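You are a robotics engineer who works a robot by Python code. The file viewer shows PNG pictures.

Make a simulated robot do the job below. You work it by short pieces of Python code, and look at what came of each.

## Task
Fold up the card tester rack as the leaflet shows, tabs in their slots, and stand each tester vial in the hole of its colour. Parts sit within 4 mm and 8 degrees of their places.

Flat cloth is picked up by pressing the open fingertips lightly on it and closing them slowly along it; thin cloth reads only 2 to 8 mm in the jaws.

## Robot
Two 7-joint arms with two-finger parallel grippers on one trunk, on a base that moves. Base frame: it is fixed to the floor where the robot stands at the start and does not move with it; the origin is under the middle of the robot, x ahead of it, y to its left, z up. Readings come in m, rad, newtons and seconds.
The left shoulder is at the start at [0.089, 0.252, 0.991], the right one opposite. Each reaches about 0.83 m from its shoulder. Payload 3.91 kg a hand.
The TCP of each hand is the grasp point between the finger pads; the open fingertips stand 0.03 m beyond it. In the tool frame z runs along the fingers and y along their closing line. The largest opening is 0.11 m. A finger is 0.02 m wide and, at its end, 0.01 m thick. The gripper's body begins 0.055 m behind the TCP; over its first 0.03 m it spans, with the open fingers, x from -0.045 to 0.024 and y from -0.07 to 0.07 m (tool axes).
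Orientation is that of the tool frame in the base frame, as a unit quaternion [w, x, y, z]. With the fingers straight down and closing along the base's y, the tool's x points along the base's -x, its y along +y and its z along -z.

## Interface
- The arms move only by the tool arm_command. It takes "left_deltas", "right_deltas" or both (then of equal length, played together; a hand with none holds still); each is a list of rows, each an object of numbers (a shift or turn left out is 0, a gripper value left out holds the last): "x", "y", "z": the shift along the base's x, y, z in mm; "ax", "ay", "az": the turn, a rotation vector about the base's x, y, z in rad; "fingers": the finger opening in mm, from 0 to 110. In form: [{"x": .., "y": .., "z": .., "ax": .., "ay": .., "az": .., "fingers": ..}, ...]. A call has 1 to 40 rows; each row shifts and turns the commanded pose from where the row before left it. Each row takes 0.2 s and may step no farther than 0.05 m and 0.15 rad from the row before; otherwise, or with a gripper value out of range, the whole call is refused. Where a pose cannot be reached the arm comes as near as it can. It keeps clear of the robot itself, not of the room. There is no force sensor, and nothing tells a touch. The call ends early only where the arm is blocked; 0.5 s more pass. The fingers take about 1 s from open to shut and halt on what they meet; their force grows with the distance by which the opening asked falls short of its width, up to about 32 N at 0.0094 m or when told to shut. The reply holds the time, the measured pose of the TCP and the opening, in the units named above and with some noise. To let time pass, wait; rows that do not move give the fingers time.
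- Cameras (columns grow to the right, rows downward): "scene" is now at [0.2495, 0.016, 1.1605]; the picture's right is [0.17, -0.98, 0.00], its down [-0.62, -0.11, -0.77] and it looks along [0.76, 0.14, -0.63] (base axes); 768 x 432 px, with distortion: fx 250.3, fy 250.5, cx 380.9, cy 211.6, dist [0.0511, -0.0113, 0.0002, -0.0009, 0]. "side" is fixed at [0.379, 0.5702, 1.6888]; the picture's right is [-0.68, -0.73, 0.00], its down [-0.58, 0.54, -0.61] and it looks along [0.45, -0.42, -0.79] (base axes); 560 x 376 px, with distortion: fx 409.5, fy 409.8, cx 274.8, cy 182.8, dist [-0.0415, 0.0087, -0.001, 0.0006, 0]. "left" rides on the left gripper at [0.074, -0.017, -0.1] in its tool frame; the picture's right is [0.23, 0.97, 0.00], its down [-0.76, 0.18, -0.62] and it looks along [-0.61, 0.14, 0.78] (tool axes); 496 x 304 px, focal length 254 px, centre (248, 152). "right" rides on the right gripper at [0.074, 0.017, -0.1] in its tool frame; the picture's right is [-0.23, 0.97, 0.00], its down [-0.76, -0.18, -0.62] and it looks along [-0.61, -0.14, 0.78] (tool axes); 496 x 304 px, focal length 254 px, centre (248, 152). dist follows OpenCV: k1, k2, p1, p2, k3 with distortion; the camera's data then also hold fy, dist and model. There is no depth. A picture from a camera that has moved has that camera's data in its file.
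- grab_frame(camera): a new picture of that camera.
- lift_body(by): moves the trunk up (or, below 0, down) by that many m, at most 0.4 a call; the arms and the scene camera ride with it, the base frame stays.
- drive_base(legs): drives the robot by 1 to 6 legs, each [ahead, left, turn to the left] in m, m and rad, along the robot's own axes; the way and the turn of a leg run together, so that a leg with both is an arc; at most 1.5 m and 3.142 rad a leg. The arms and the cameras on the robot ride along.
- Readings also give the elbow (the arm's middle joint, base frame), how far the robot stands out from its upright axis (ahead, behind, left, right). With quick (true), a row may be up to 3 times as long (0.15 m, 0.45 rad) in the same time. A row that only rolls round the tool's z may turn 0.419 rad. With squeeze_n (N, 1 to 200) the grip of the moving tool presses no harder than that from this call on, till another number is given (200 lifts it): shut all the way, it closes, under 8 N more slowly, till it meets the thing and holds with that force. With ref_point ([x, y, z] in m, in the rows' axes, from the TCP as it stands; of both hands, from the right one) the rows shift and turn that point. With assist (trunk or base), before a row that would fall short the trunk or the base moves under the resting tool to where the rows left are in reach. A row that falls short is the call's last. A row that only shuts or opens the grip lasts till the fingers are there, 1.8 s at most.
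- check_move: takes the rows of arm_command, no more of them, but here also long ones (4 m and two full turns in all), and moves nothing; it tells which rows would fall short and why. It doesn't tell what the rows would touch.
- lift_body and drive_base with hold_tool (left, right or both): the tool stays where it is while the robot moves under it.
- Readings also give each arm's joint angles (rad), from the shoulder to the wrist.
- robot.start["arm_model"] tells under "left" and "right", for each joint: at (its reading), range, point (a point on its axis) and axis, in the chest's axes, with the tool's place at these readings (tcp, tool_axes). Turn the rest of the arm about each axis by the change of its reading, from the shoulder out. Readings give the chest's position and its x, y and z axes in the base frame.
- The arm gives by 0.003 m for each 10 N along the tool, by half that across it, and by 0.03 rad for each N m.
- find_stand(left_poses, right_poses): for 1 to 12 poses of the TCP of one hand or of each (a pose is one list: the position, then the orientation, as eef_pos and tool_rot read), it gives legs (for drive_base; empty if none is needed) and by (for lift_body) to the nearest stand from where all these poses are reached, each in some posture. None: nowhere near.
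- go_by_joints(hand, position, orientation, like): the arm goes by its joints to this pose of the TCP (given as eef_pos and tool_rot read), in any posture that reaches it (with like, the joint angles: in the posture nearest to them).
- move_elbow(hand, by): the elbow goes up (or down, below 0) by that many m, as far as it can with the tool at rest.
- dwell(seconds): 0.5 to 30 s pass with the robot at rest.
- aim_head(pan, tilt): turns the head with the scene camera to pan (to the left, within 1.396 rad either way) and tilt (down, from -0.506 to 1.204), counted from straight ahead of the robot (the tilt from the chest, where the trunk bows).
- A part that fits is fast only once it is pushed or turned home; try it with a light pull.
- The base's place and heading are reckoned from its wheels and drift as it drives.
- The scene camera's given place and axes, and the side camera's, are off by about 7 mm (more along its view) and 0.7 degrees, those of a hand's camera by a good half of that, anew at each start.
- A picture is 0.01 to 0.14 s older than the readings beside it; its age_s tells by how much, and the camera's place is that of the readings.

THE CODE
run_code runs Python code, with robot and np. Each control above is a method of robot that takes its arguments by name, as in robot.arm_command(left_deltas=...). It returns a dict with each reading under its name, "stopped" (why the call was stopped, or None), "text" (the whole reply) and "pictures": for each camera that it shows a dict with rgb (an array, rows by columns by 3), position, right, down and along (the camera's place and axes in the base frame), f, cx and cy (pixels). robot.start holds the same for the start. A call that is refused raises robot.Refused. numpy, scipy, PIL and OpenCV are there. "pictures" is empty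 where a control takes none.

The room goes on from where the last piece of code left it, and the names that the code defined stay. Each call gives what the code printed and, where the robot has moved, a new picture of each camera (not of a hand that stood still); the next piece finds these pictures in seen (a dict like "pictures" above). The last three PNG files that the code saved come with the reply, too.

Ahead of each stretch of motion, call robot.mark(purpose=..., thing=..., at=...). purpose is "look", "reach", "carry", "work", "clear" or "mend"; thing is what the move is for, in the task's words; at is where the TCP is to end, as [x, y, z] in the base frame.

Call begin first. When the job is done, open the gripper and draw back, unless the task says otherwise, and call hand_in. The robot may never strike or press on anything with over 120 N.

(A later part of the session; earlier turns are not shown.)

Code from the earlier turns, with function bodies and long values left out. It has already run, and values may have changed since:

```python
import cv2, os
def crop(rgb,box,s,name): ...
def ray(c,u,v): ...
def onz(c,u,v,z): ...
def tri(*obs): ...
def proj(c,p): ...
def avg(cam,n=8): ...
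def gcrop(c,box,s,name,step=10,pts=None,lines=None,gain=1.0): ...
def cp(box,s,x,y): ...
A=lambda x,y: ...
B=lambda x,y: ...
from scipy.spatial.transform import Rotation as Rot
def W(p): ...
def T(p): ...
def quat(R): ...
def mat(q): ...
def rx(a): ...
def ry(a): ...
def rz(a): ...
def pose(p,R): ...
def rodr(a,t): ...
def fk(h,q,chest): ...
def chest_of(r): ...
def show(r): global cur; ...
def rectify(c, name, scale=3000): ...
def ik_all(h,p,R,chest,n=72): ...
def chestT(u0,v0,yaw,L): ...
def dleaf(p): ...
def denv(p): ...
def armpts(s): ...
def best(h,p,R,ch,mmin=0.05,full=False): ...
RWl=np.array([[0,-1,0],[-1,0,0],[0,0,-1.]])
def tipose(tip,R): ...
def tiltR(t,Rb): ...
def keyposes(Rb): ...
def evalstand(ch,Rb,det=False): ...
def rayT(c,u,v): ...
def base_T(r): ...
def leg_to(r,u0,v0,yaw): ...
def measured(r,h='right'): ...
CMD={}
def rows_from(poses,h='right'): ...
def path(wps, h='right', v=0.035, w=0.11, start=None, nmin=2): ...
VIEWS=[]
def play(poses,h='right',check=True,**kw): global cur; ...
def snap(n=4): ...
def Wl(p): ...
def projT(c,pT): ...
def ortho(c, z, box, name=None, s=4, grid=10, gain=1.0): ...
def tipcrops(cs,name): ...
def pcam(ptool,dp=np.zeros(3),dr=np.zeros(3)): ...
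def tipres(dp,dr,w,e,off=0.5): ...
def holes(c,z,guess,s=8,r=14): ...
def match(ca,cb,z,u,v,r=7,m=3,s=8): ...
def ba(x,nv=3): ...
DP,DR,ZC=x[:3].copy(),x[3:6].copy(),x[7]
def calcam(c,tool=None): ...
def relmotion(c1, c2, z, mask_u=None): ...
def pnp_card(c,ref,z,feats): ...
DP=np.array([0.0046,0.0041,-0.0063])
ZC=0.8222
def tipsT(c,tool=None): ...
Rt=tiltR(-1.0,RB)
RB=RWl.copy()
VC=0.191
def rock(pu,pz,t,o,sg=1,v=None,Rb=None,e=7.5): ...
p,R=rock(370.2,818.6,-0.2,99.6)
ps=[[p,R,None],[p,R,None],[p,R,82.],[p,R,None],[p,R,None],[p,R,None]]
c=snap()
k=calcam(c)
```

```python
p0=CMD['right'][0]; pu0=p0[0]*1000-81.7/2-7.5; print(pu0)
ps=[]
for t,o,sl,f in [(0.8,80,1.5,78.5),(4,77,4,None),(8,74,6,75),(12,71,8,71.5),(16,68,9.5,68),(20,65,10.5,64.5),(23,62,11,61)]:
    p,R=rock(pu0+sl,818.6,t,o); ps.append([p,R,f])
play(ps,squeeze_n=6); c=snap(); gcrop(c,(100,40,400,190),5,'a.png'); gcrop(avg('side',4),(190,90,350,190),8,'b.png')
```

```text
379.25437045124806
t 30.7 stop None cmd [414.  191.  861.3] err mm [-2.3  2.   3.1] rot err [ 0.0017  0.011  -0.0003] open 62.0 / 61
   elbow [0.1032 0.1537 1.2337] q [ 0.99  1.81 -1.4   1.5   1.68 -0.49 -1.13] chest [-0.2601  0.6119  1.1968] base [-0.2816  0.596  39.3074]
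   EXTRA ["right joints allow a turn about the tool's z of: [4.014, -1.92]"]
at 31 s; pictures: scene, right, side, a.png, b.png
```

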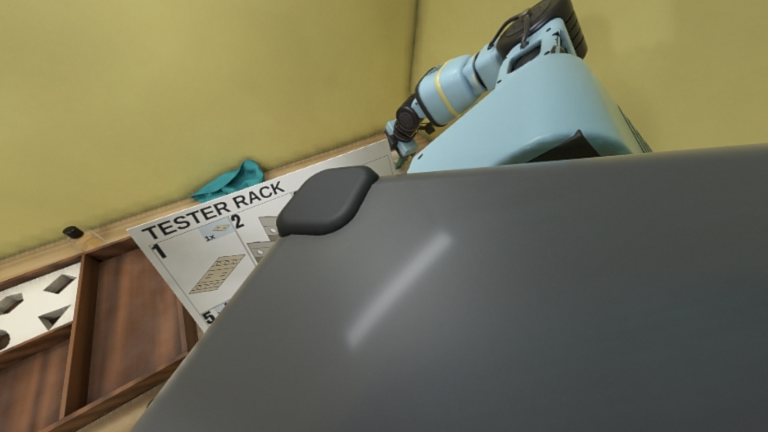

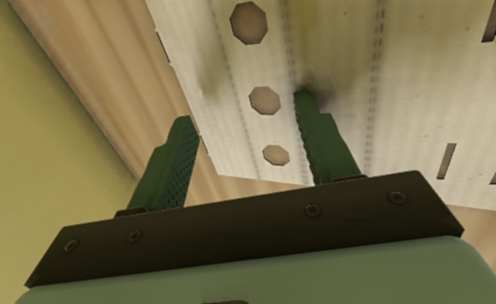

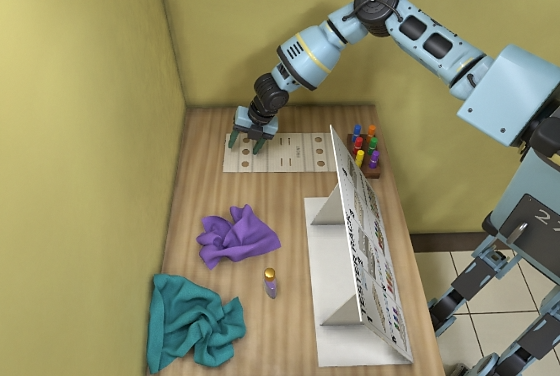

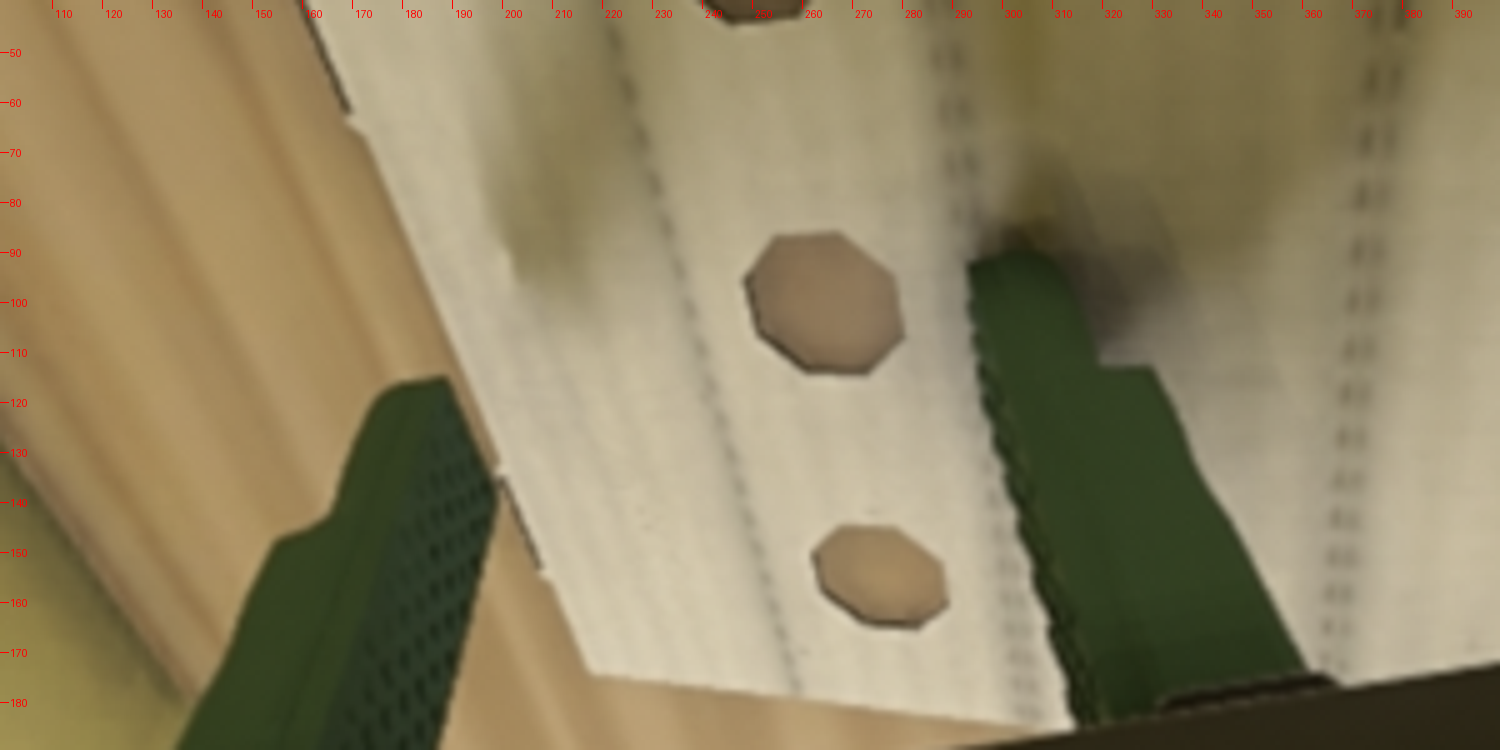

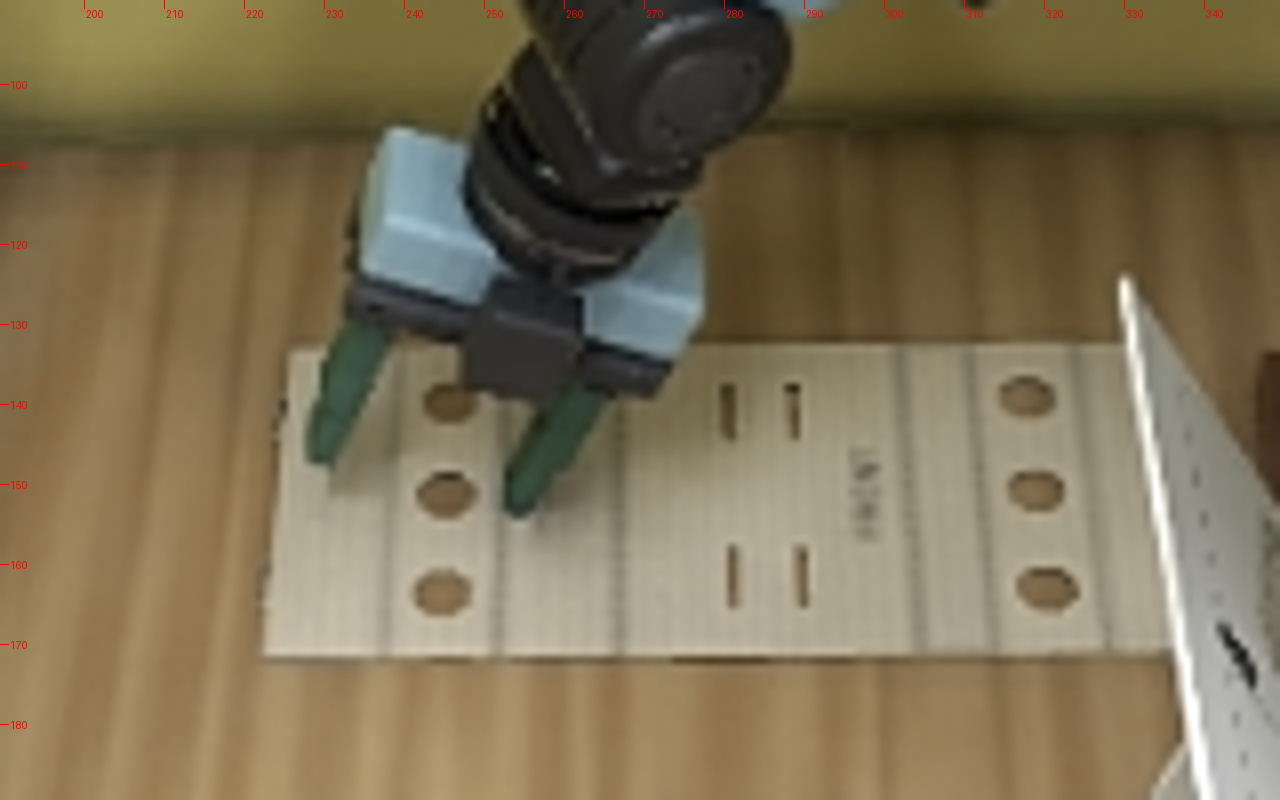

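```python
c=VIEWS[-1]; k=calcam(c); ortho(k,ZC,(330,500,130,280),'a.png',s=8,grid=5); print(tipsT(c), holes(k,ZC,[(413,146),(413,191),(413,237)]), T(k['position']))
for i in (-1,-2,-3,-4,-5):
    c=VIEWS[i]; k=calcam(c); g=ortho(k,ZC,(330,500,208,216),None,s=10)[...,2].astype(float).mean(0); 
    g2=ortho(k,ZC,(330,500,165,175),None,s=10)[...,2].astype(float).mean(0)
    uu=500-(np.arange(len(g))+.5)/10
    d=np.gradient(cv2.GaussianBlur(g2[None],(0,0),3)[0]); j=d[:400].argmax()
    gg=cv2.GaussianBlur(g2[None],(0,0),4)[0]; j3=j+350+gg[j+350:j+480].argmin()
    print(i,'edge',uu[j],'B3',uu[j3],uu[j]-uu[j3], 'cam u',T(k['position'])[0])
```

```text
[array([394.4261, 193.022 , 824.8603]), array([451.7613, 192.9667, 848.4541])] [None, (np.float64(413.4200510327436), np.float64(190.01988567879854), np.float64(10.461566254082188)), (np.float64(413.9105710862983), np.float64(235.91757821276553), np.float64(10.44889081447145))] [0.3517 0.1142 0.9545]
-1 edge 474.05 B3 432.85 41.19999999999999 cam u 0.3516921853761168
-2 edge 467.95 B3 426.25 41.69999999999999 cam u 0.40734099353059955
-3 edge 467.25 B3 425.55 41.69999999999999 cam u 0.4096597586332395
-4 edge 478.95 B3 436.75 42.19999999999999 cam u 0.3892007147441297
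-5 edge 482.65 B3 441.35 41.299999999999955 cam u 0.4204671498586449
at 31 s; pictures: a.png
```

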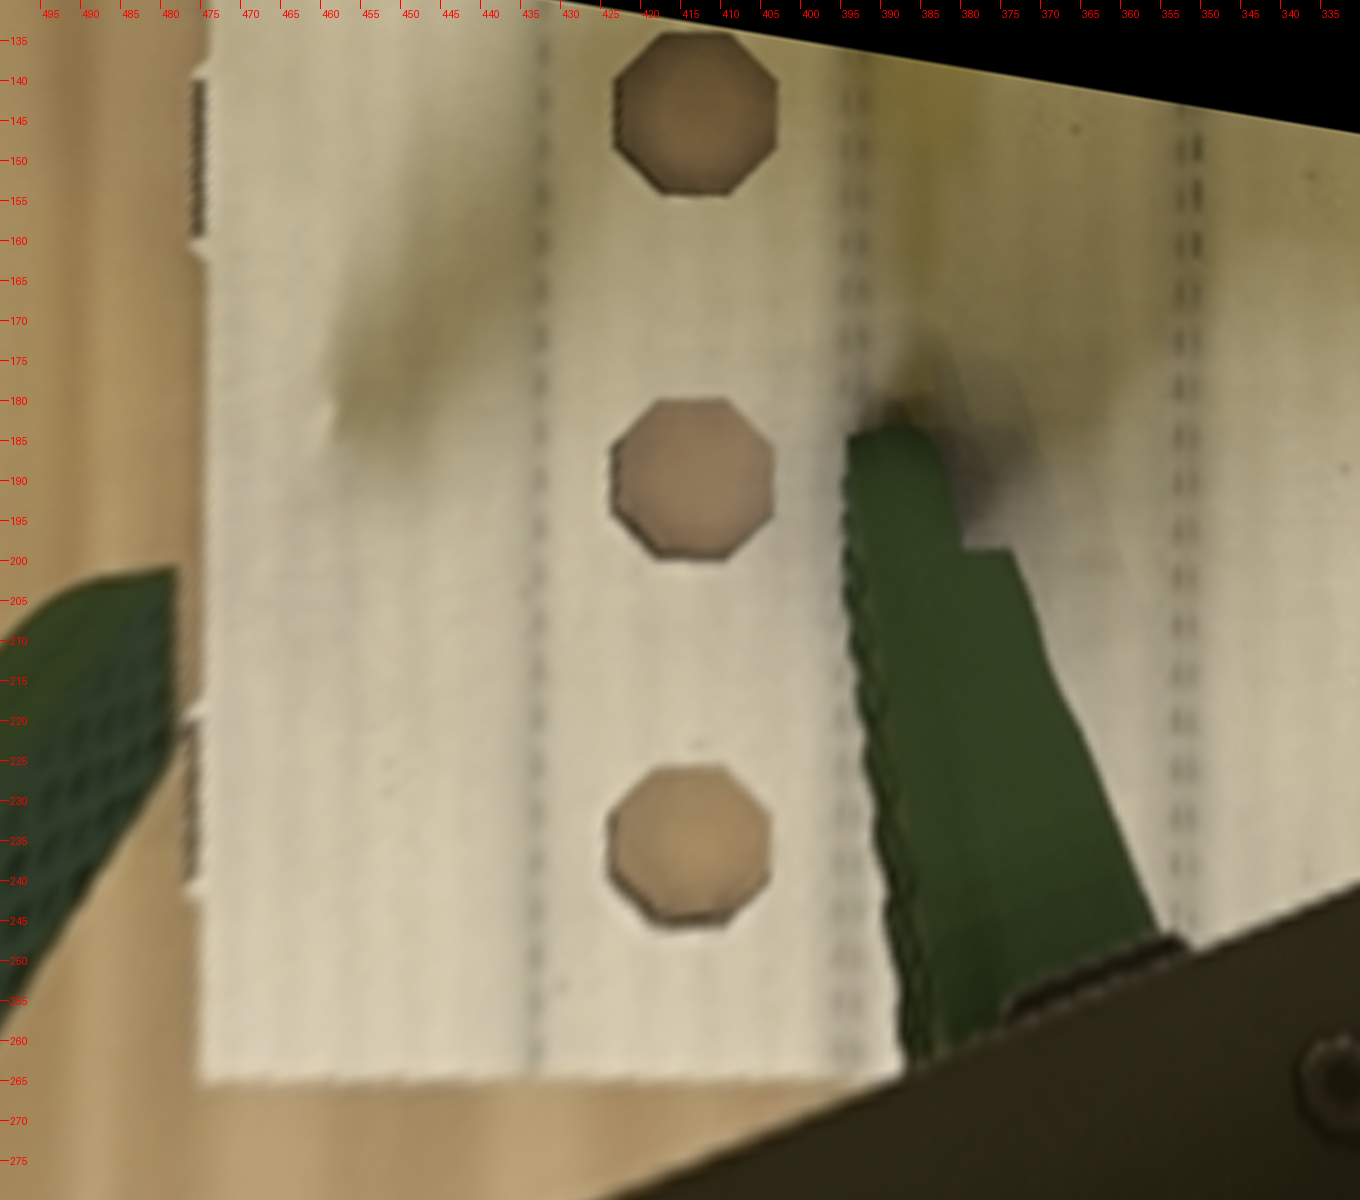

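```python
def padpix(o,e=0.001,w=0.0097):
    pts=np.array([[w,-o/2-e,.03],[-w,-o/2-e,.03],[w,o/2+e,.03],[-w,o/2+e,.03]]); return pcam(pts,DP,DR)-0.5
def open_from_img(c):
    # edge of the rear pad's tip line, along the picture's normal to it
    out=[]
    g=c['rgb'][...,0].astype(np.float32)
    for (a,b) in((0,1),(2,3)):
        os_=np.arange(c['open']-0.006,c['open']+0.006,0.0001); pr=[]
        for o in os_:
            q=padpix(o); pts=q[a]+np.linspace(0.15,0.85,15)[:,None]*(q[b]-q[a])
            pr.append(cv2.remap(g,pts[:,0].astype(np.float32)[None],pts[:,1].astype(np.float32)[None],cv2.INTER_CUBIC).mean())
        d=np.convolve(np.gradient(pr),np.ones(7)/7,'same'); out.append(round(os_[d.argmin()]*1000,2))
    return out
for i,c in enumerate(VIEWS): print(i,round(c['open']*1000,1),c['cmd'][2],open_from_img(c))
r=robot.dwell(seconds=0.5); cur=r; print(r['right_opening'],measured(r)[0]-CMD['right'][0])
```

```text
0 110.1 110.0 [np.float64(110.1), np.float64(110.5)]
1 110.1 110.0 [np.float64(110.1), np.float64(110.5)]
2 97.8 98.0 [np.float64(97.8), np.float64(98.2)]
3 97.8 98.0 [np.float64(97.7), np.float64(98.1)]
4 97.8 98.0 [np.float64(97.7), np.float64(98.1)]
5 97.8 98.0 [np.float64(97.8), np.float64(98.1)]
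6 89.1 88.0 [np.float64(88.9), np.float64(89.1)]
7 83.2 84.0 [np.float64(82.9), np.float64(83.0)]
8 99.6 98.5 [np.float64(99.5), np.float64(99.9)]
9 81.7 82.0 [np.float64(82.0), np.float64(81.8)]
10 62.0 61 [np.float64(61.8), np.float64(61.3)]
0.062 [-0.0024  0.002   0.0031]
at 31 s; pictures: scene, side
```

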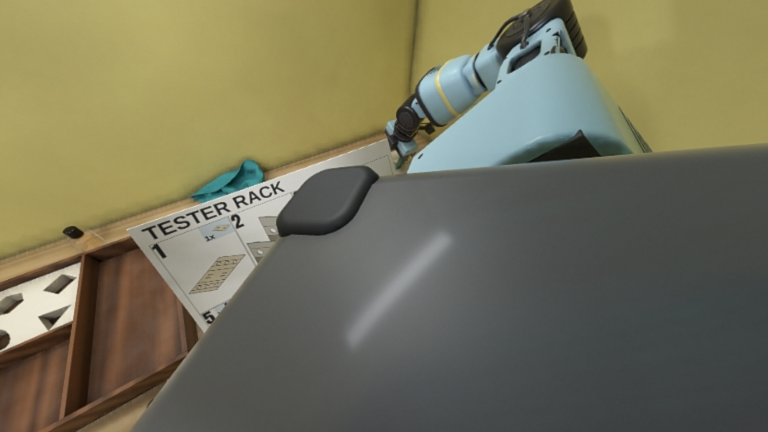

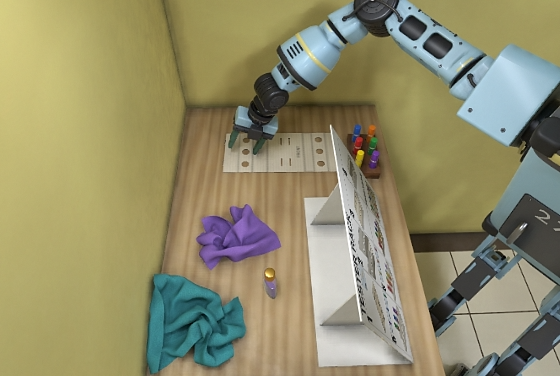

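```python
robot.mark(purpose='mend',thing='back flap of the card tester rack',at=Wl((0.423,0.19,0.846)))
RB=rz(-0.6)@RWl; VC=0.1892; Rt=tiltR(-1.1,RB)
p,R,o=CMD['right']
ps=[[p+np.array([-0.001,0,0.006]),R,None],[p+np.array([0,0,0.011]),tiltR(20,RB),None]]
ps2=path([((0.421,VC,0.866),tiltR(6,RB)),((0.4238,VC,0.857),Rt),((0.4238,VC,0.8505),Rt)],v=0.006,w=0.13,start=ps[-1][:2])
ps2[1][2]=108.
play(ps+ps2,squeeze_n=200); c=snap(); k=calcam(c); ortho(k,ZC,(340,500,140,270),'a.png',s=9,grid=5); print(tipsT(c))
```

```text
t 33.3 stop None cmd [423.8 189.2 850.5] err mm [-0.5  1.5  1.5] rot err [ 0.002  -0.0014  0.0004] open 108.3 / 108.0
   elbow [0.1487 0.1871 1.1699] q [ 1.06  1.55 -1.23  1.04  1.85 -1.13 -1.46] chest [-0.2593  0.6115  1.1968] base [-0.2816  0.596  39.3074]
   EXTRA ["right joints allow a turn about the tool's z of: [4.363, -1.396]"]
[array([368.6121, 191.3018, 822.9686]), array([476.8895, 190.2183, 821.041 ])]
at 33 s; pictures: scene, right, side, a.png
```

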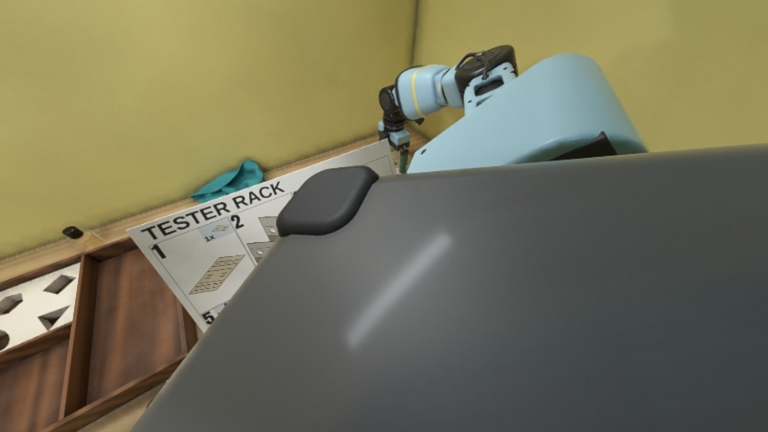

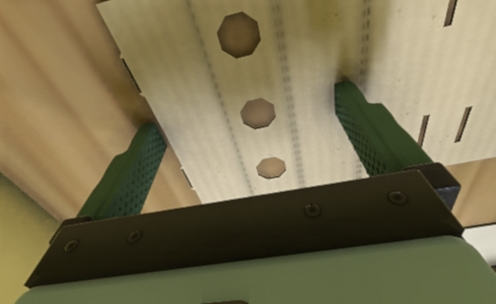

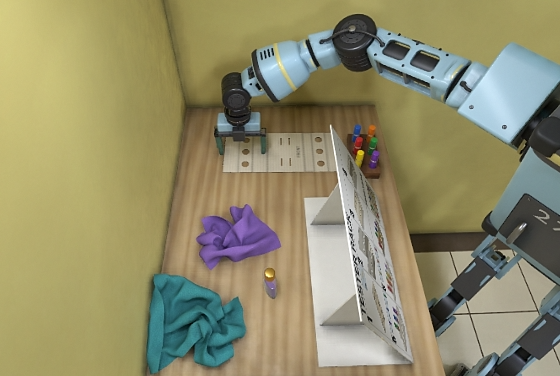

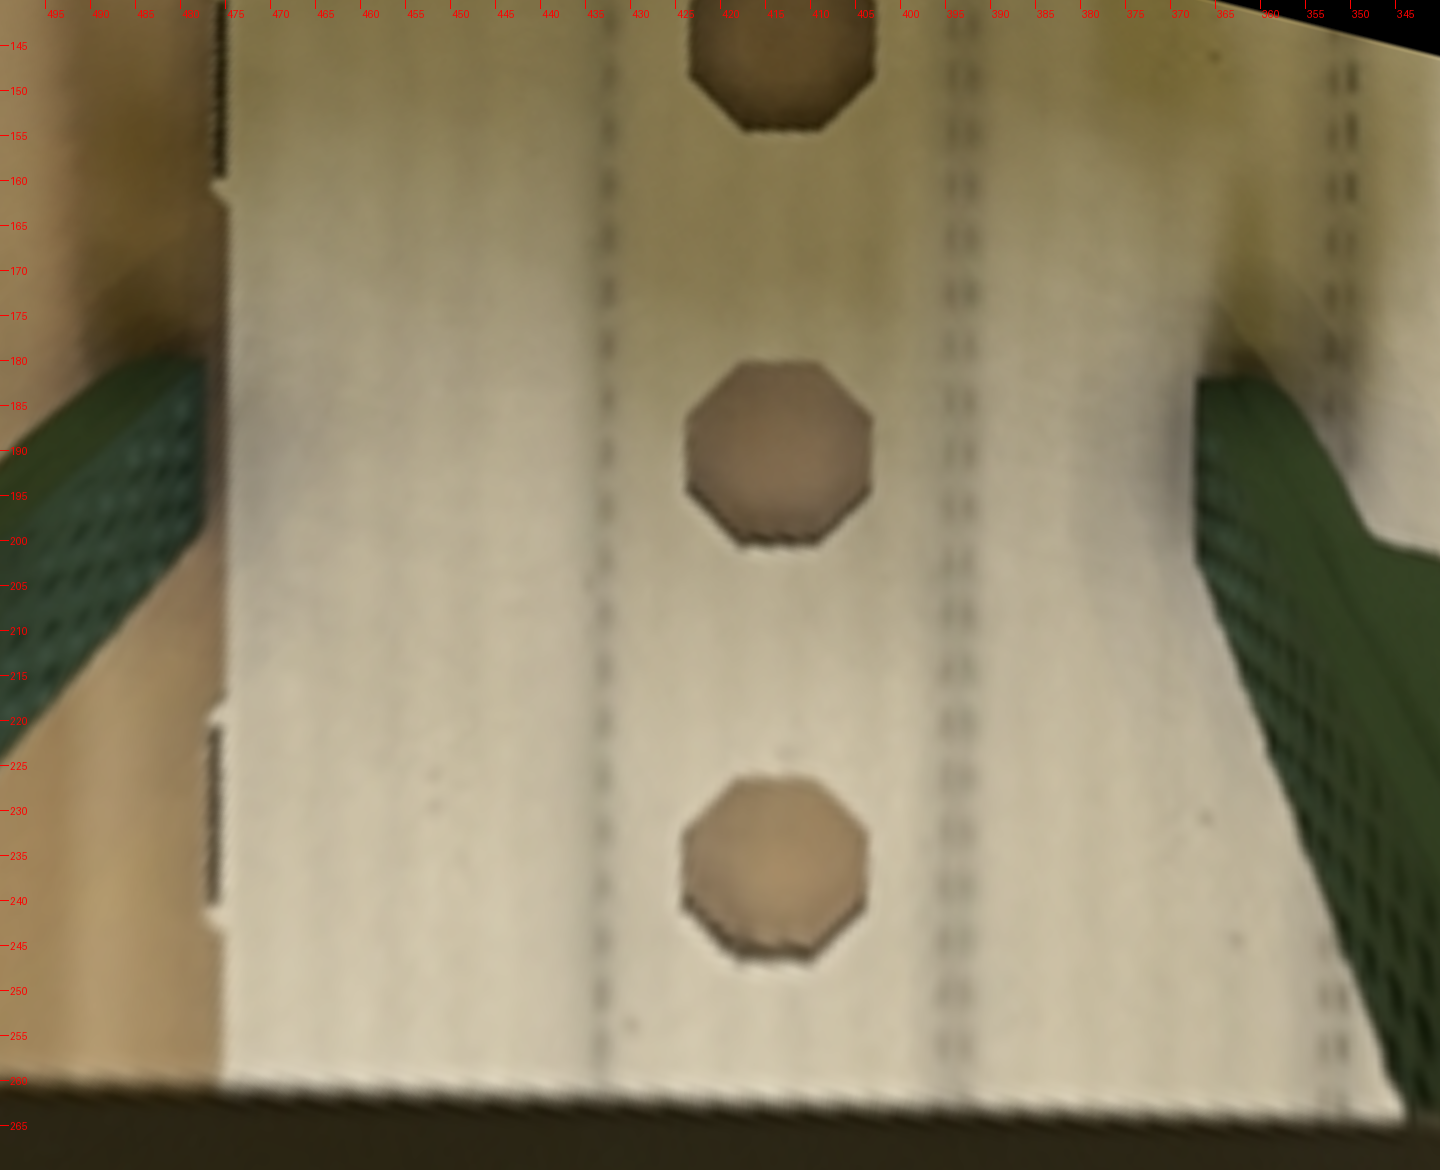

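```python
robot.mark(purpose='work',thing='fold the back flap of the card tester rack',at=Wl((0.38,0.189,0.868)))
P3=lambda u,z,v=None:np.array((u/1000,VC if v is None else v,z/1000))
Rp=tiltR(0.0,RB)
ps=[[P3(423.2,850.5),Rt,104.5],[P3(422.5,850.5),Rt,None],[P3(422.4,848),tiltR(-0.7,RB),None],[P3(422.1,845.5),Rp,None],[P3(422.1,845.4),Rp,None],[P3(422.1,845.4),Rp,94.],[P3(422.1,845.4),Rp,None]]
play(ps,squeeze_n=5); c=snap(); k=calcam(c); ortho(k,ZC,(340,500,140,270),'a.png',s=9,grid=5); print(tipsT(c),open_from_img(c))
```

```text
t 36.6 stop None cmd [422.1 189.2 845.4] err mm [0.8 0.7 7. ] rot err [-0.0016  0.0101 -0.0033] open 93.9 / 94.0
   elbow [0.1444 0.1879 1.1756] q [ 1.05  1.56 -1.23  1.06  1.85 -1.11 -1.44] chest [-0.2598  0.6121  1.1968] base [-0.2816  0.596  39.3074]
   EXTRA ["right joints allow a turn about the tool's z of: [4.363, -1.571]"]
[array([375.6305, 190.5496, 822.8735]), array([469.5168, 189.2567, 821.9296])] [np.float64(93.4), np.float64(93.9)]
at 37 s; pictures: scene, right, side, a.png
```

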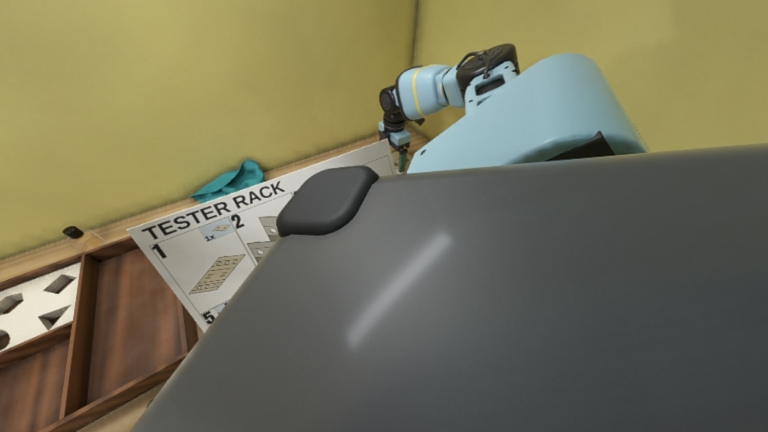

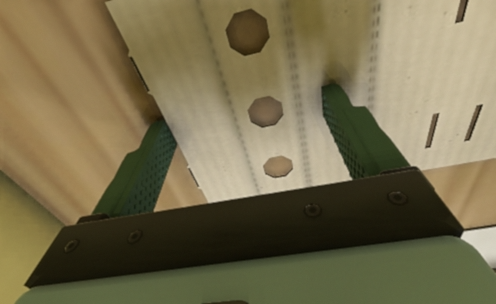

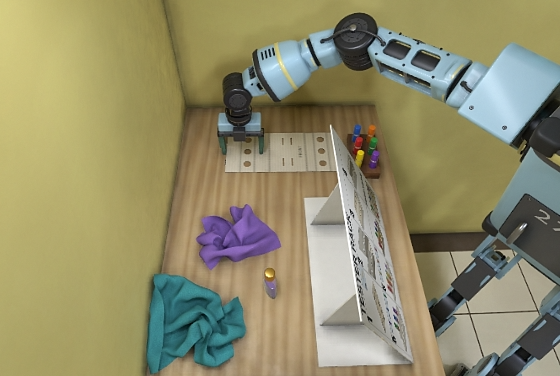

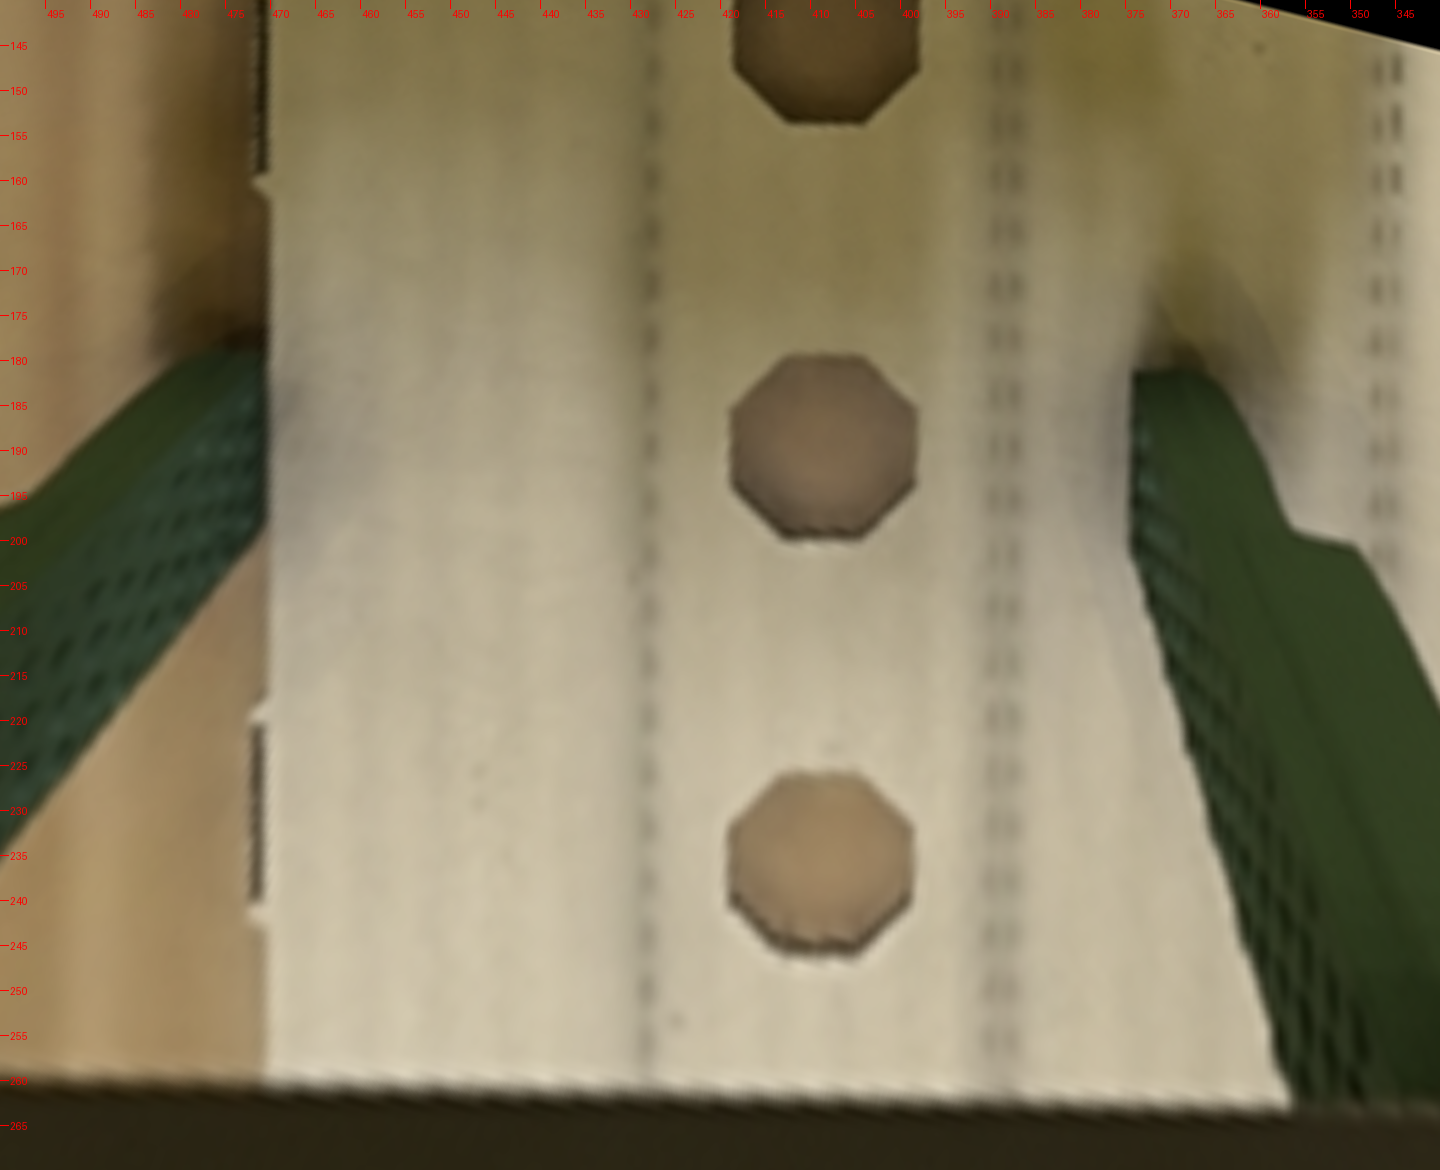

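```python
pu0=422.1-93.9/2-7.5
ps=[]
for t,o,sl,f,pz in [(-0.2,91,2,52.,817.6),(8,85,5,None,818.3),(16,77,7,None,818.3),(23,67,9,None,818.3),(28,57,10,None,818.3),(30,53,10,None,818.6)]:
    p,R=rock(pu0+sl,pz,t,o); ps.append([p,R,f])
play(ps,squeeze_n=9); c=snap(); gcrop(c,(100,20,400,190),5,'a.png'); gcrop(avg('side',4),(190,90,350,190),8,'b.png')
```

```text
t 39.5 stop None cmd [392.1 189.  861.6] err mm [-3.1  2.8  3.6] rot err [ 0.0008  0.0043 -0.0034] open 52.4 / 52.0
   elbow [0.089  0.1509 1.2558] q [ 0.96  1.89 -1.48  1.66  1.22 -0.28 -0.64] chest [-0.2594  0.6122  1.1962] base [-0.2816  0.596  39.3074]
   EXTRA ["right joints allow a turn about the tool's z of: [3.84, -5.76]"]
at 39 s; pictures: scene, right, side, a.png, b.png
```

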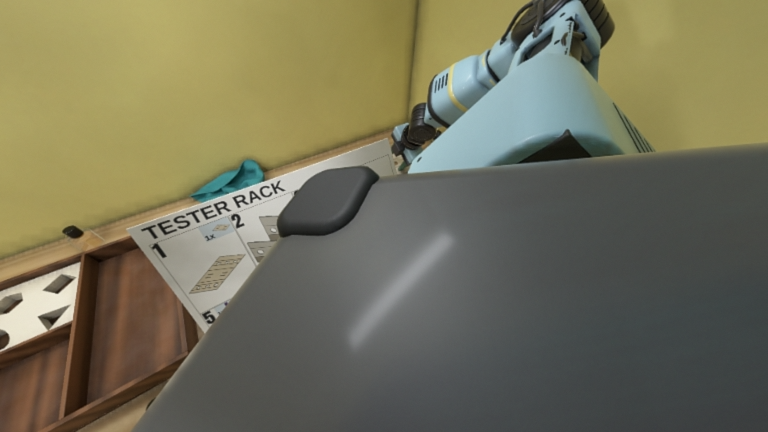

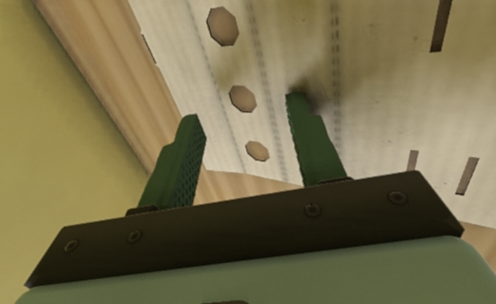

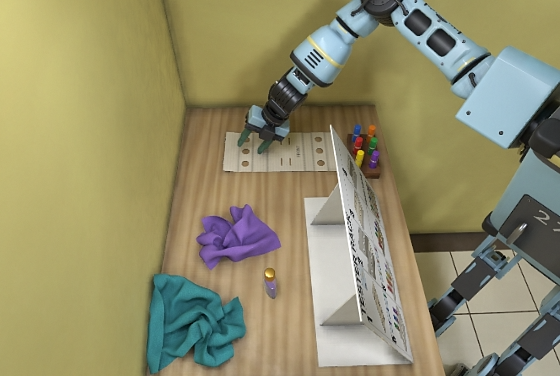

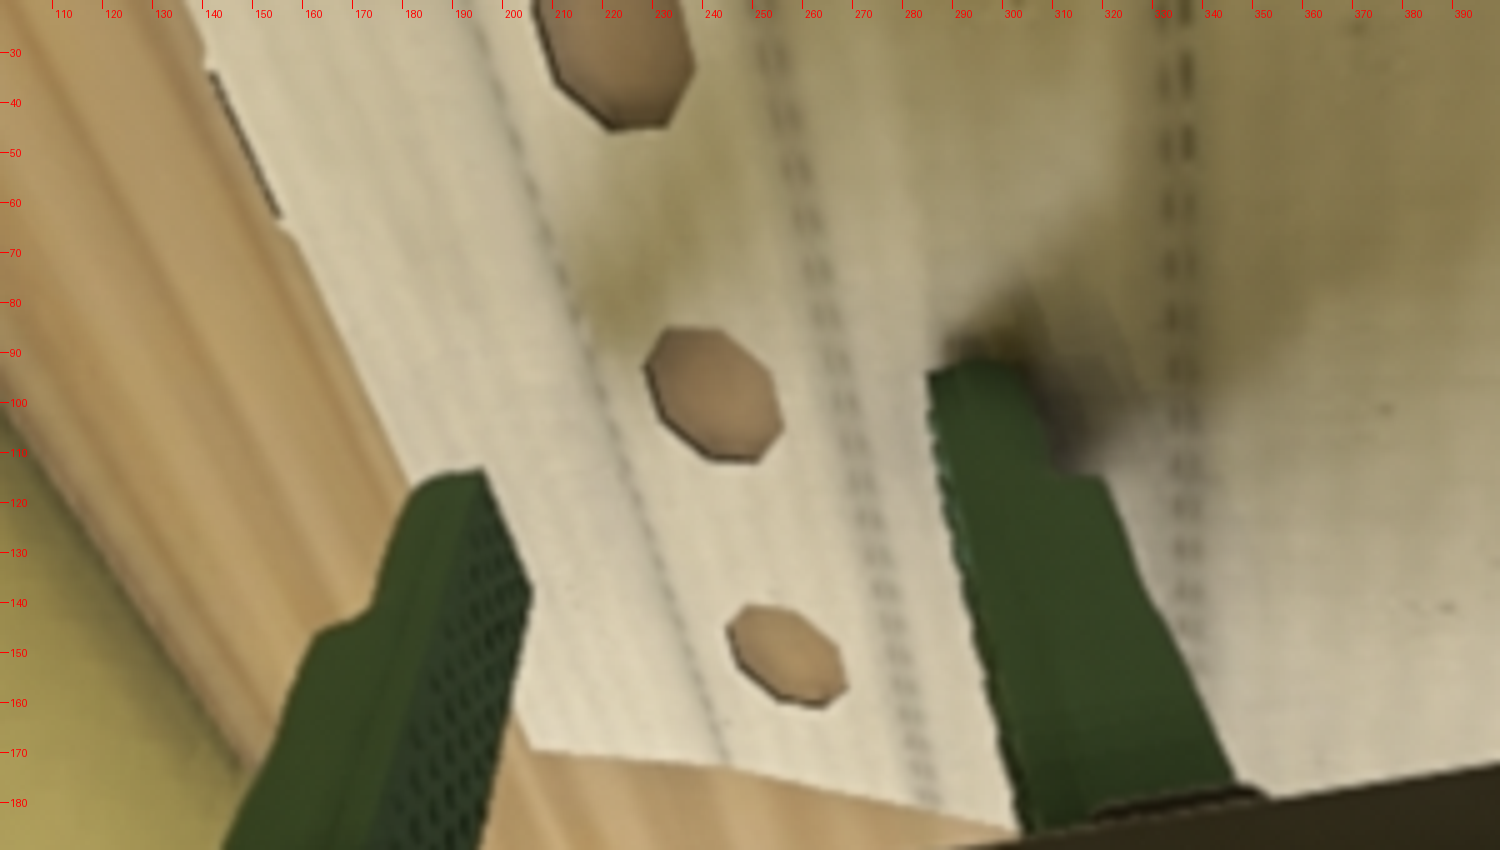

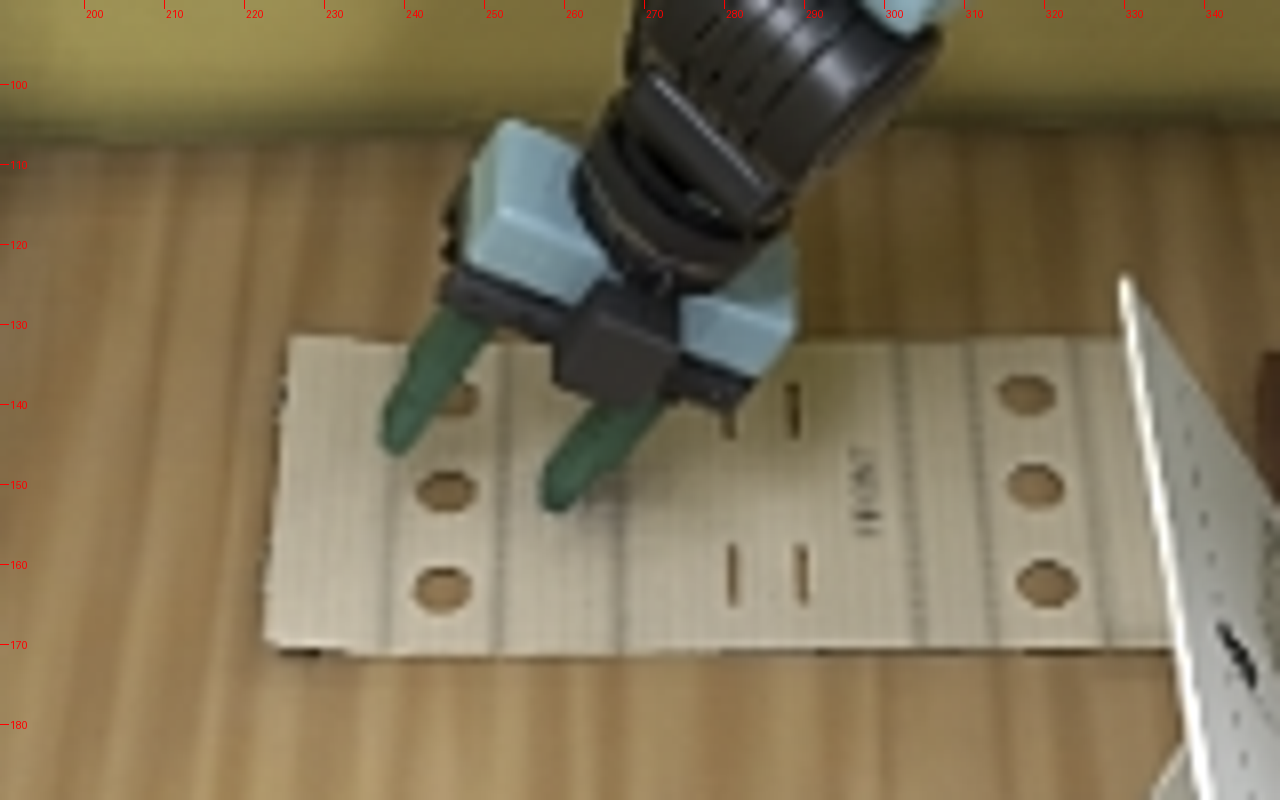

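```python
k=calcam(VIEWS[0]); ortho(k,ZC,(150,500,105,280),'b.png',s=4.4,grid=10)
g=ortho(k,ZC,(150,500,205,213),None,s=10)[...,2].astype(float).mean(0); uu=500-(np.arange(len(g))+.5)/10
gg=cv2.GaussianBlur(g[None],(0,0),12)[0]
print([round(uu[j],1) for j in range(30,len(g)-30) if gg[j]==gg[j-30:j+30].min() and gg[j]<gg[j-30:j+30].max()-6])
d=np.gradient(cv2.GaussianBlur(g[None],(0,0),4)[0]); print(uu[d.argmax()],uu[d.argmin()], holes(k,ZC,[(423,191),(212,188)]))
CARD=dict(u=351.5,v=190.,yaw=-0.6,b=[0,0,0],f=[0,0,0])
LBk=[41.9,39.4,41.6]; LFr=[26.2,39.0,25.8]; BASE=103.3
def chain(C,side):
    s0,sg,Ls,th=(0,1,LBk,C['b']) if side=='b' else (-BASE,-1,LFr,C['f'])
    pts=[np.array([s0,0.])];a=0;ds=[]
    for L_,t_ in zip(Ls,th):
        a+=np.radians(t_); d=np.array([sg*np.cos(a),np.sin(a)]); ds.append(d); pts.append(pts[-1]+L_*d)
    return np.array(pts),ds
def c2T(C,s,w,z):
    s,w,z=np.broadcast_arrays(s,w,z)
    return np.stack([s,w,z],-1)@rz(C['yaw']).T/1000+np.array([C['u']/1000,C['v']/1000,C.get('z',ZC)])
def card_lines(C):
    L=[];HW=75
    for side in 'bf':
        pts,ds=chain(C,side)
        for w in(-HW,HW): L.append(c2T(C,pts[:,0],w,pts[:,1]))
        for q in pts: L.append(c2T(C,q[0],np.array([-HW,HW]),q[1]))
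        hc=(pts[1]+pts[2])/2; th=np.radians(np.arange(22.5,400,45))
        for w in(-45.8,0,45.8):
            q=hc+11.15*np.cos(th)[:,None]*ds[1]; L.append(c2T(C,q[:,0],w+11.15*np.sin(th),q[:,1]))
        for w in(-39.5,39.5):
            q=pts[3]+np.array([0,2,2,0])[:,None]*ds[2]; L.append(c2T(C,q[:,0],w+np.array([-13,-11,11,13]),q[:,1]))
    for w in(-HW,HW): L.append(c2T(C,np.array([0,-BASE]),w,0))
    for s_ in(-40.1,-64.3):
        for w in(-39.5,39.5): L.append(c2T(C,s_+np.array([-1.8,1.8,1.8,-1.8,-1.8]),w+np.array([-14,-14,14,14,-14]),0))
    return L
def overlay(k,C,box,s,name,gain=1.0):
    gcrop(k,box,s,name,lines=[projT(k,l) for l in card_lines(C)],gain=gain)
c=VIEWS[-1]; k=calcam(c); print(holes(k,ZC,[(413,190),(413,236)]),tipsT(c))
CARD.update(u=351.3,v=189.5,b=[0,0,7]); overlay(k,CARD,(110,0,496,200),4,'a.png')
```

```text
[np.float64(494.6), np.float64(442.6), np.float64(403.0), np.float64(361.0), np.float64(272.0), np.float64(256.6), np.float64(231.0), np.float64(191.9)]
483.55 166.25 [(np.float64(423.3753382931663), np.float64(192.3764909785102), np.float64(10.611964047108273)), (np.float64(211.0954128966623), np.float64(189.8960214581858), np.float64(10.561341729155632))]
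[(np.float64(413.81067591319544), np.float64(188.82135602626923), np.float64(10.510292043150454)), (np.float64(414.1055145472877), np.float64(234.7887241450356), np.float64(10.423165560277061))] [array([381.1228, 191.9517, 826.153 ]), array([426.6112, 191.2987, 852.1557])]
at 39 s; pictures: b.png, a.png
```

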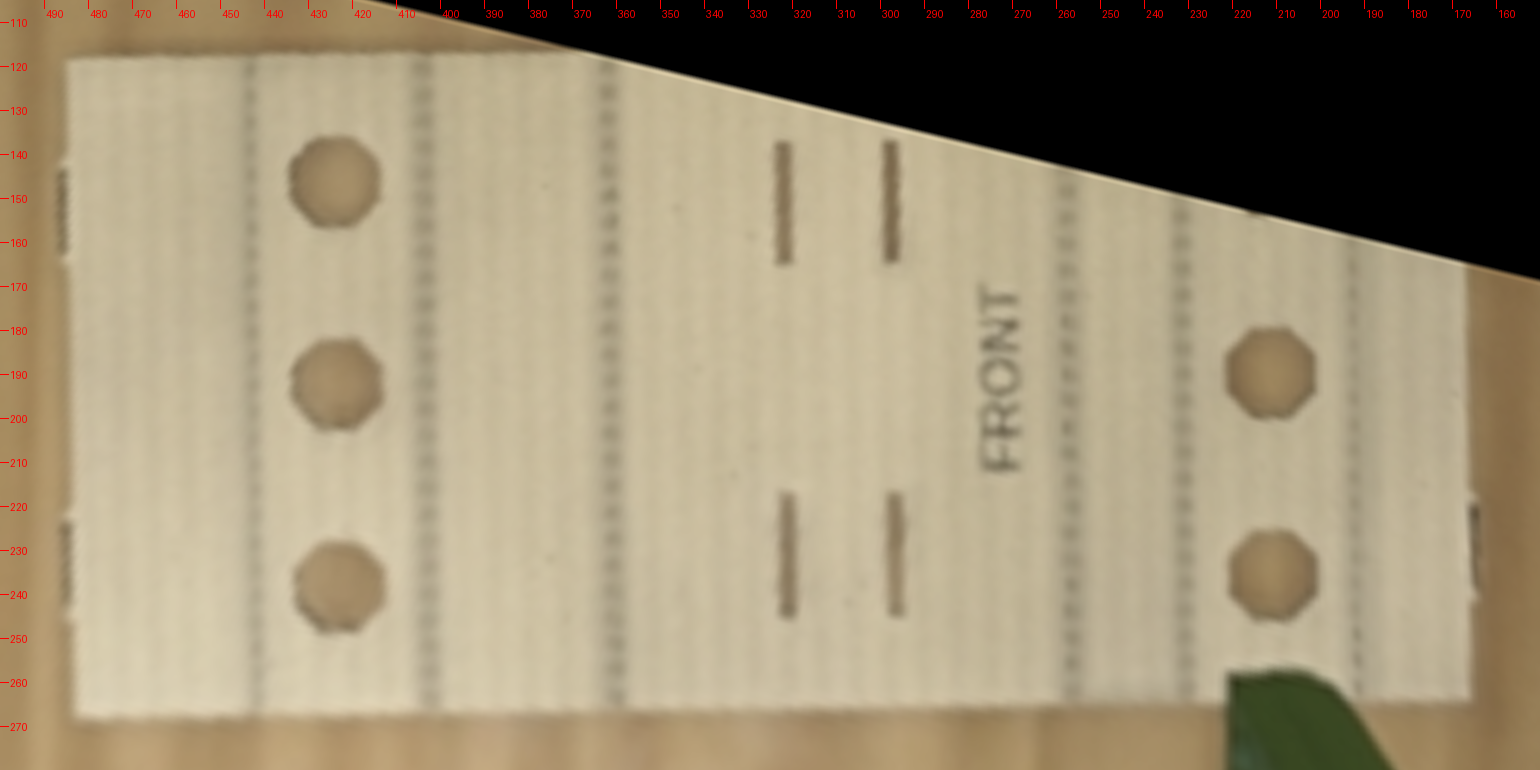

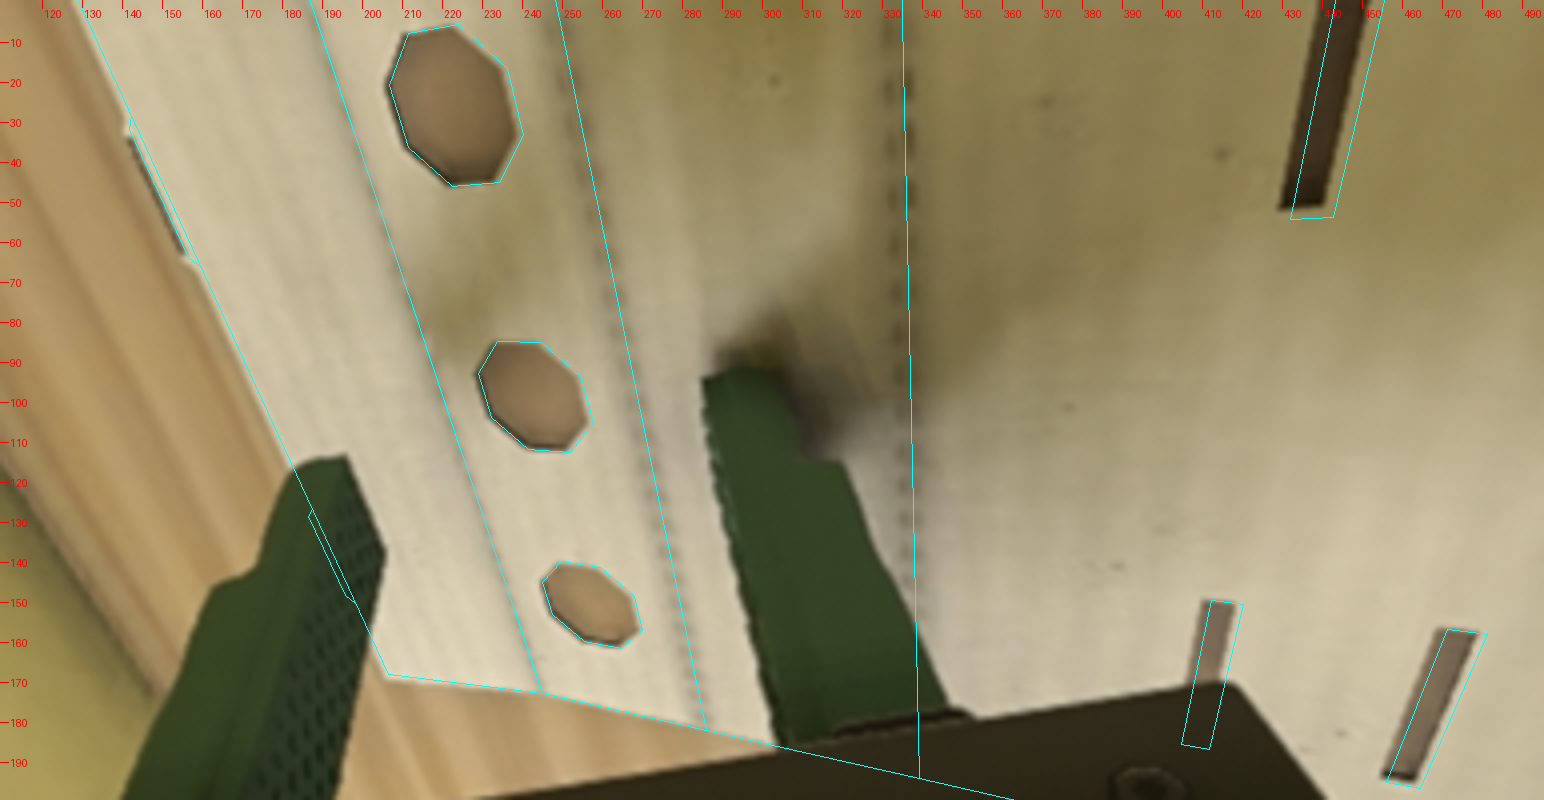

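```python
LBk=[42.0,39.5,41.2]; LFr=[25.6,39.1,25.7]; BASE=104.4
import inspect
def card_lines(C):
    L=[];HW=74.7
    for side in 'bf':
        pts,ds=chain(C,side)
        for w in(-HW,HW): L.append(c2T(C,pts[:,0],w,pts[:,1]))
        for q in pts: L.append(c2T(C,q[0],np.array([-HW,HW]),q[1]))
        hc=pts[1]+20.0*ds[1]; th=np.radians(np.arange(22.5,400,45))
        for w in(-45.8,0,45.8):
            q=hc+11.15*np.cos(th)[:,None]*ds[1]; L.append(c2T(C,q[:,0],w+11.15*np.sin(th),q[:,1]))
        for w in(-39.7,39.7):
            q=pts[3]+np.array([0,2,2,0])[:,None]*ds[2]; L.append(c2T(C,q[:,0],w+np.array([-13,-11,11,13]),q[:,1]))
    for w in(-HW,HW): L.append(c2T(C,np.array([0,-BASE]),w,0))
    for s_ in(-39.6,-64.0):
        for w in(-39.7,39.7): L.append(c2T(C,s_+np.array([-1.8,1.8,1.8,-1.8,-1.8]),w+np.array([-14,-14,14,14,-14]),0))
    return L
robot.mark(purpose='mend',thing='back flap of the card tester rack',at=Wl((0.424,0.189,0.85)))
VC=0.1885; RB=rz(-0.4)@RWl; Rt=tiltR(-1.0,RB)
p,R,o=CMD['right']
ps=[[p+np.array([-0.002,0,0.007]),R,None],[p+np.array([0,0,0.014]),tiltR(27,RB),None]]
ps2=path([((0.418,VC,0.872),tiltR(8,RB)),((0.4245,VC,0.861),Rt),((0.4245,VC,0.8502),Rt)],v=0.008,w=0.12,start=ps[-1][:2])
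ps2[1][2]=108.
play(ps+ps2,squeeze_n=200); c=snap(); k=calcam(c); CARD.update(u=351.8,v=189,yaw=-0.4,b=[0,0,7.5]); overlay(k,CARD,(90,0,496,210),3.7,'a.png'); print(tipsT(c))
```

```text
t 41.9 stop None cmd [424.5 188.5 850.2] err mm [-0.8  1.7  0.2] rot err [0.0013 0.0022 0.0033] open 108.6 / 108.0
   elbow [0.1488 0.1887 1.1695] q [ 0.99  1.55 -1.16  1.04  1.85 -1.13 -1.46] chest [-0.259   0.6113  1.1976] base [-0.2816  0.596  39.3074]
   EXTRA ["right joints allow a turn about the tool's z of: [4.363, -1.396]"]
[array([368.798 , 190.4843, 821.4738]), array([477.3762, 190.0837, 819.3379])]
at 42 s; pictures: scene, right, side, a.png
```

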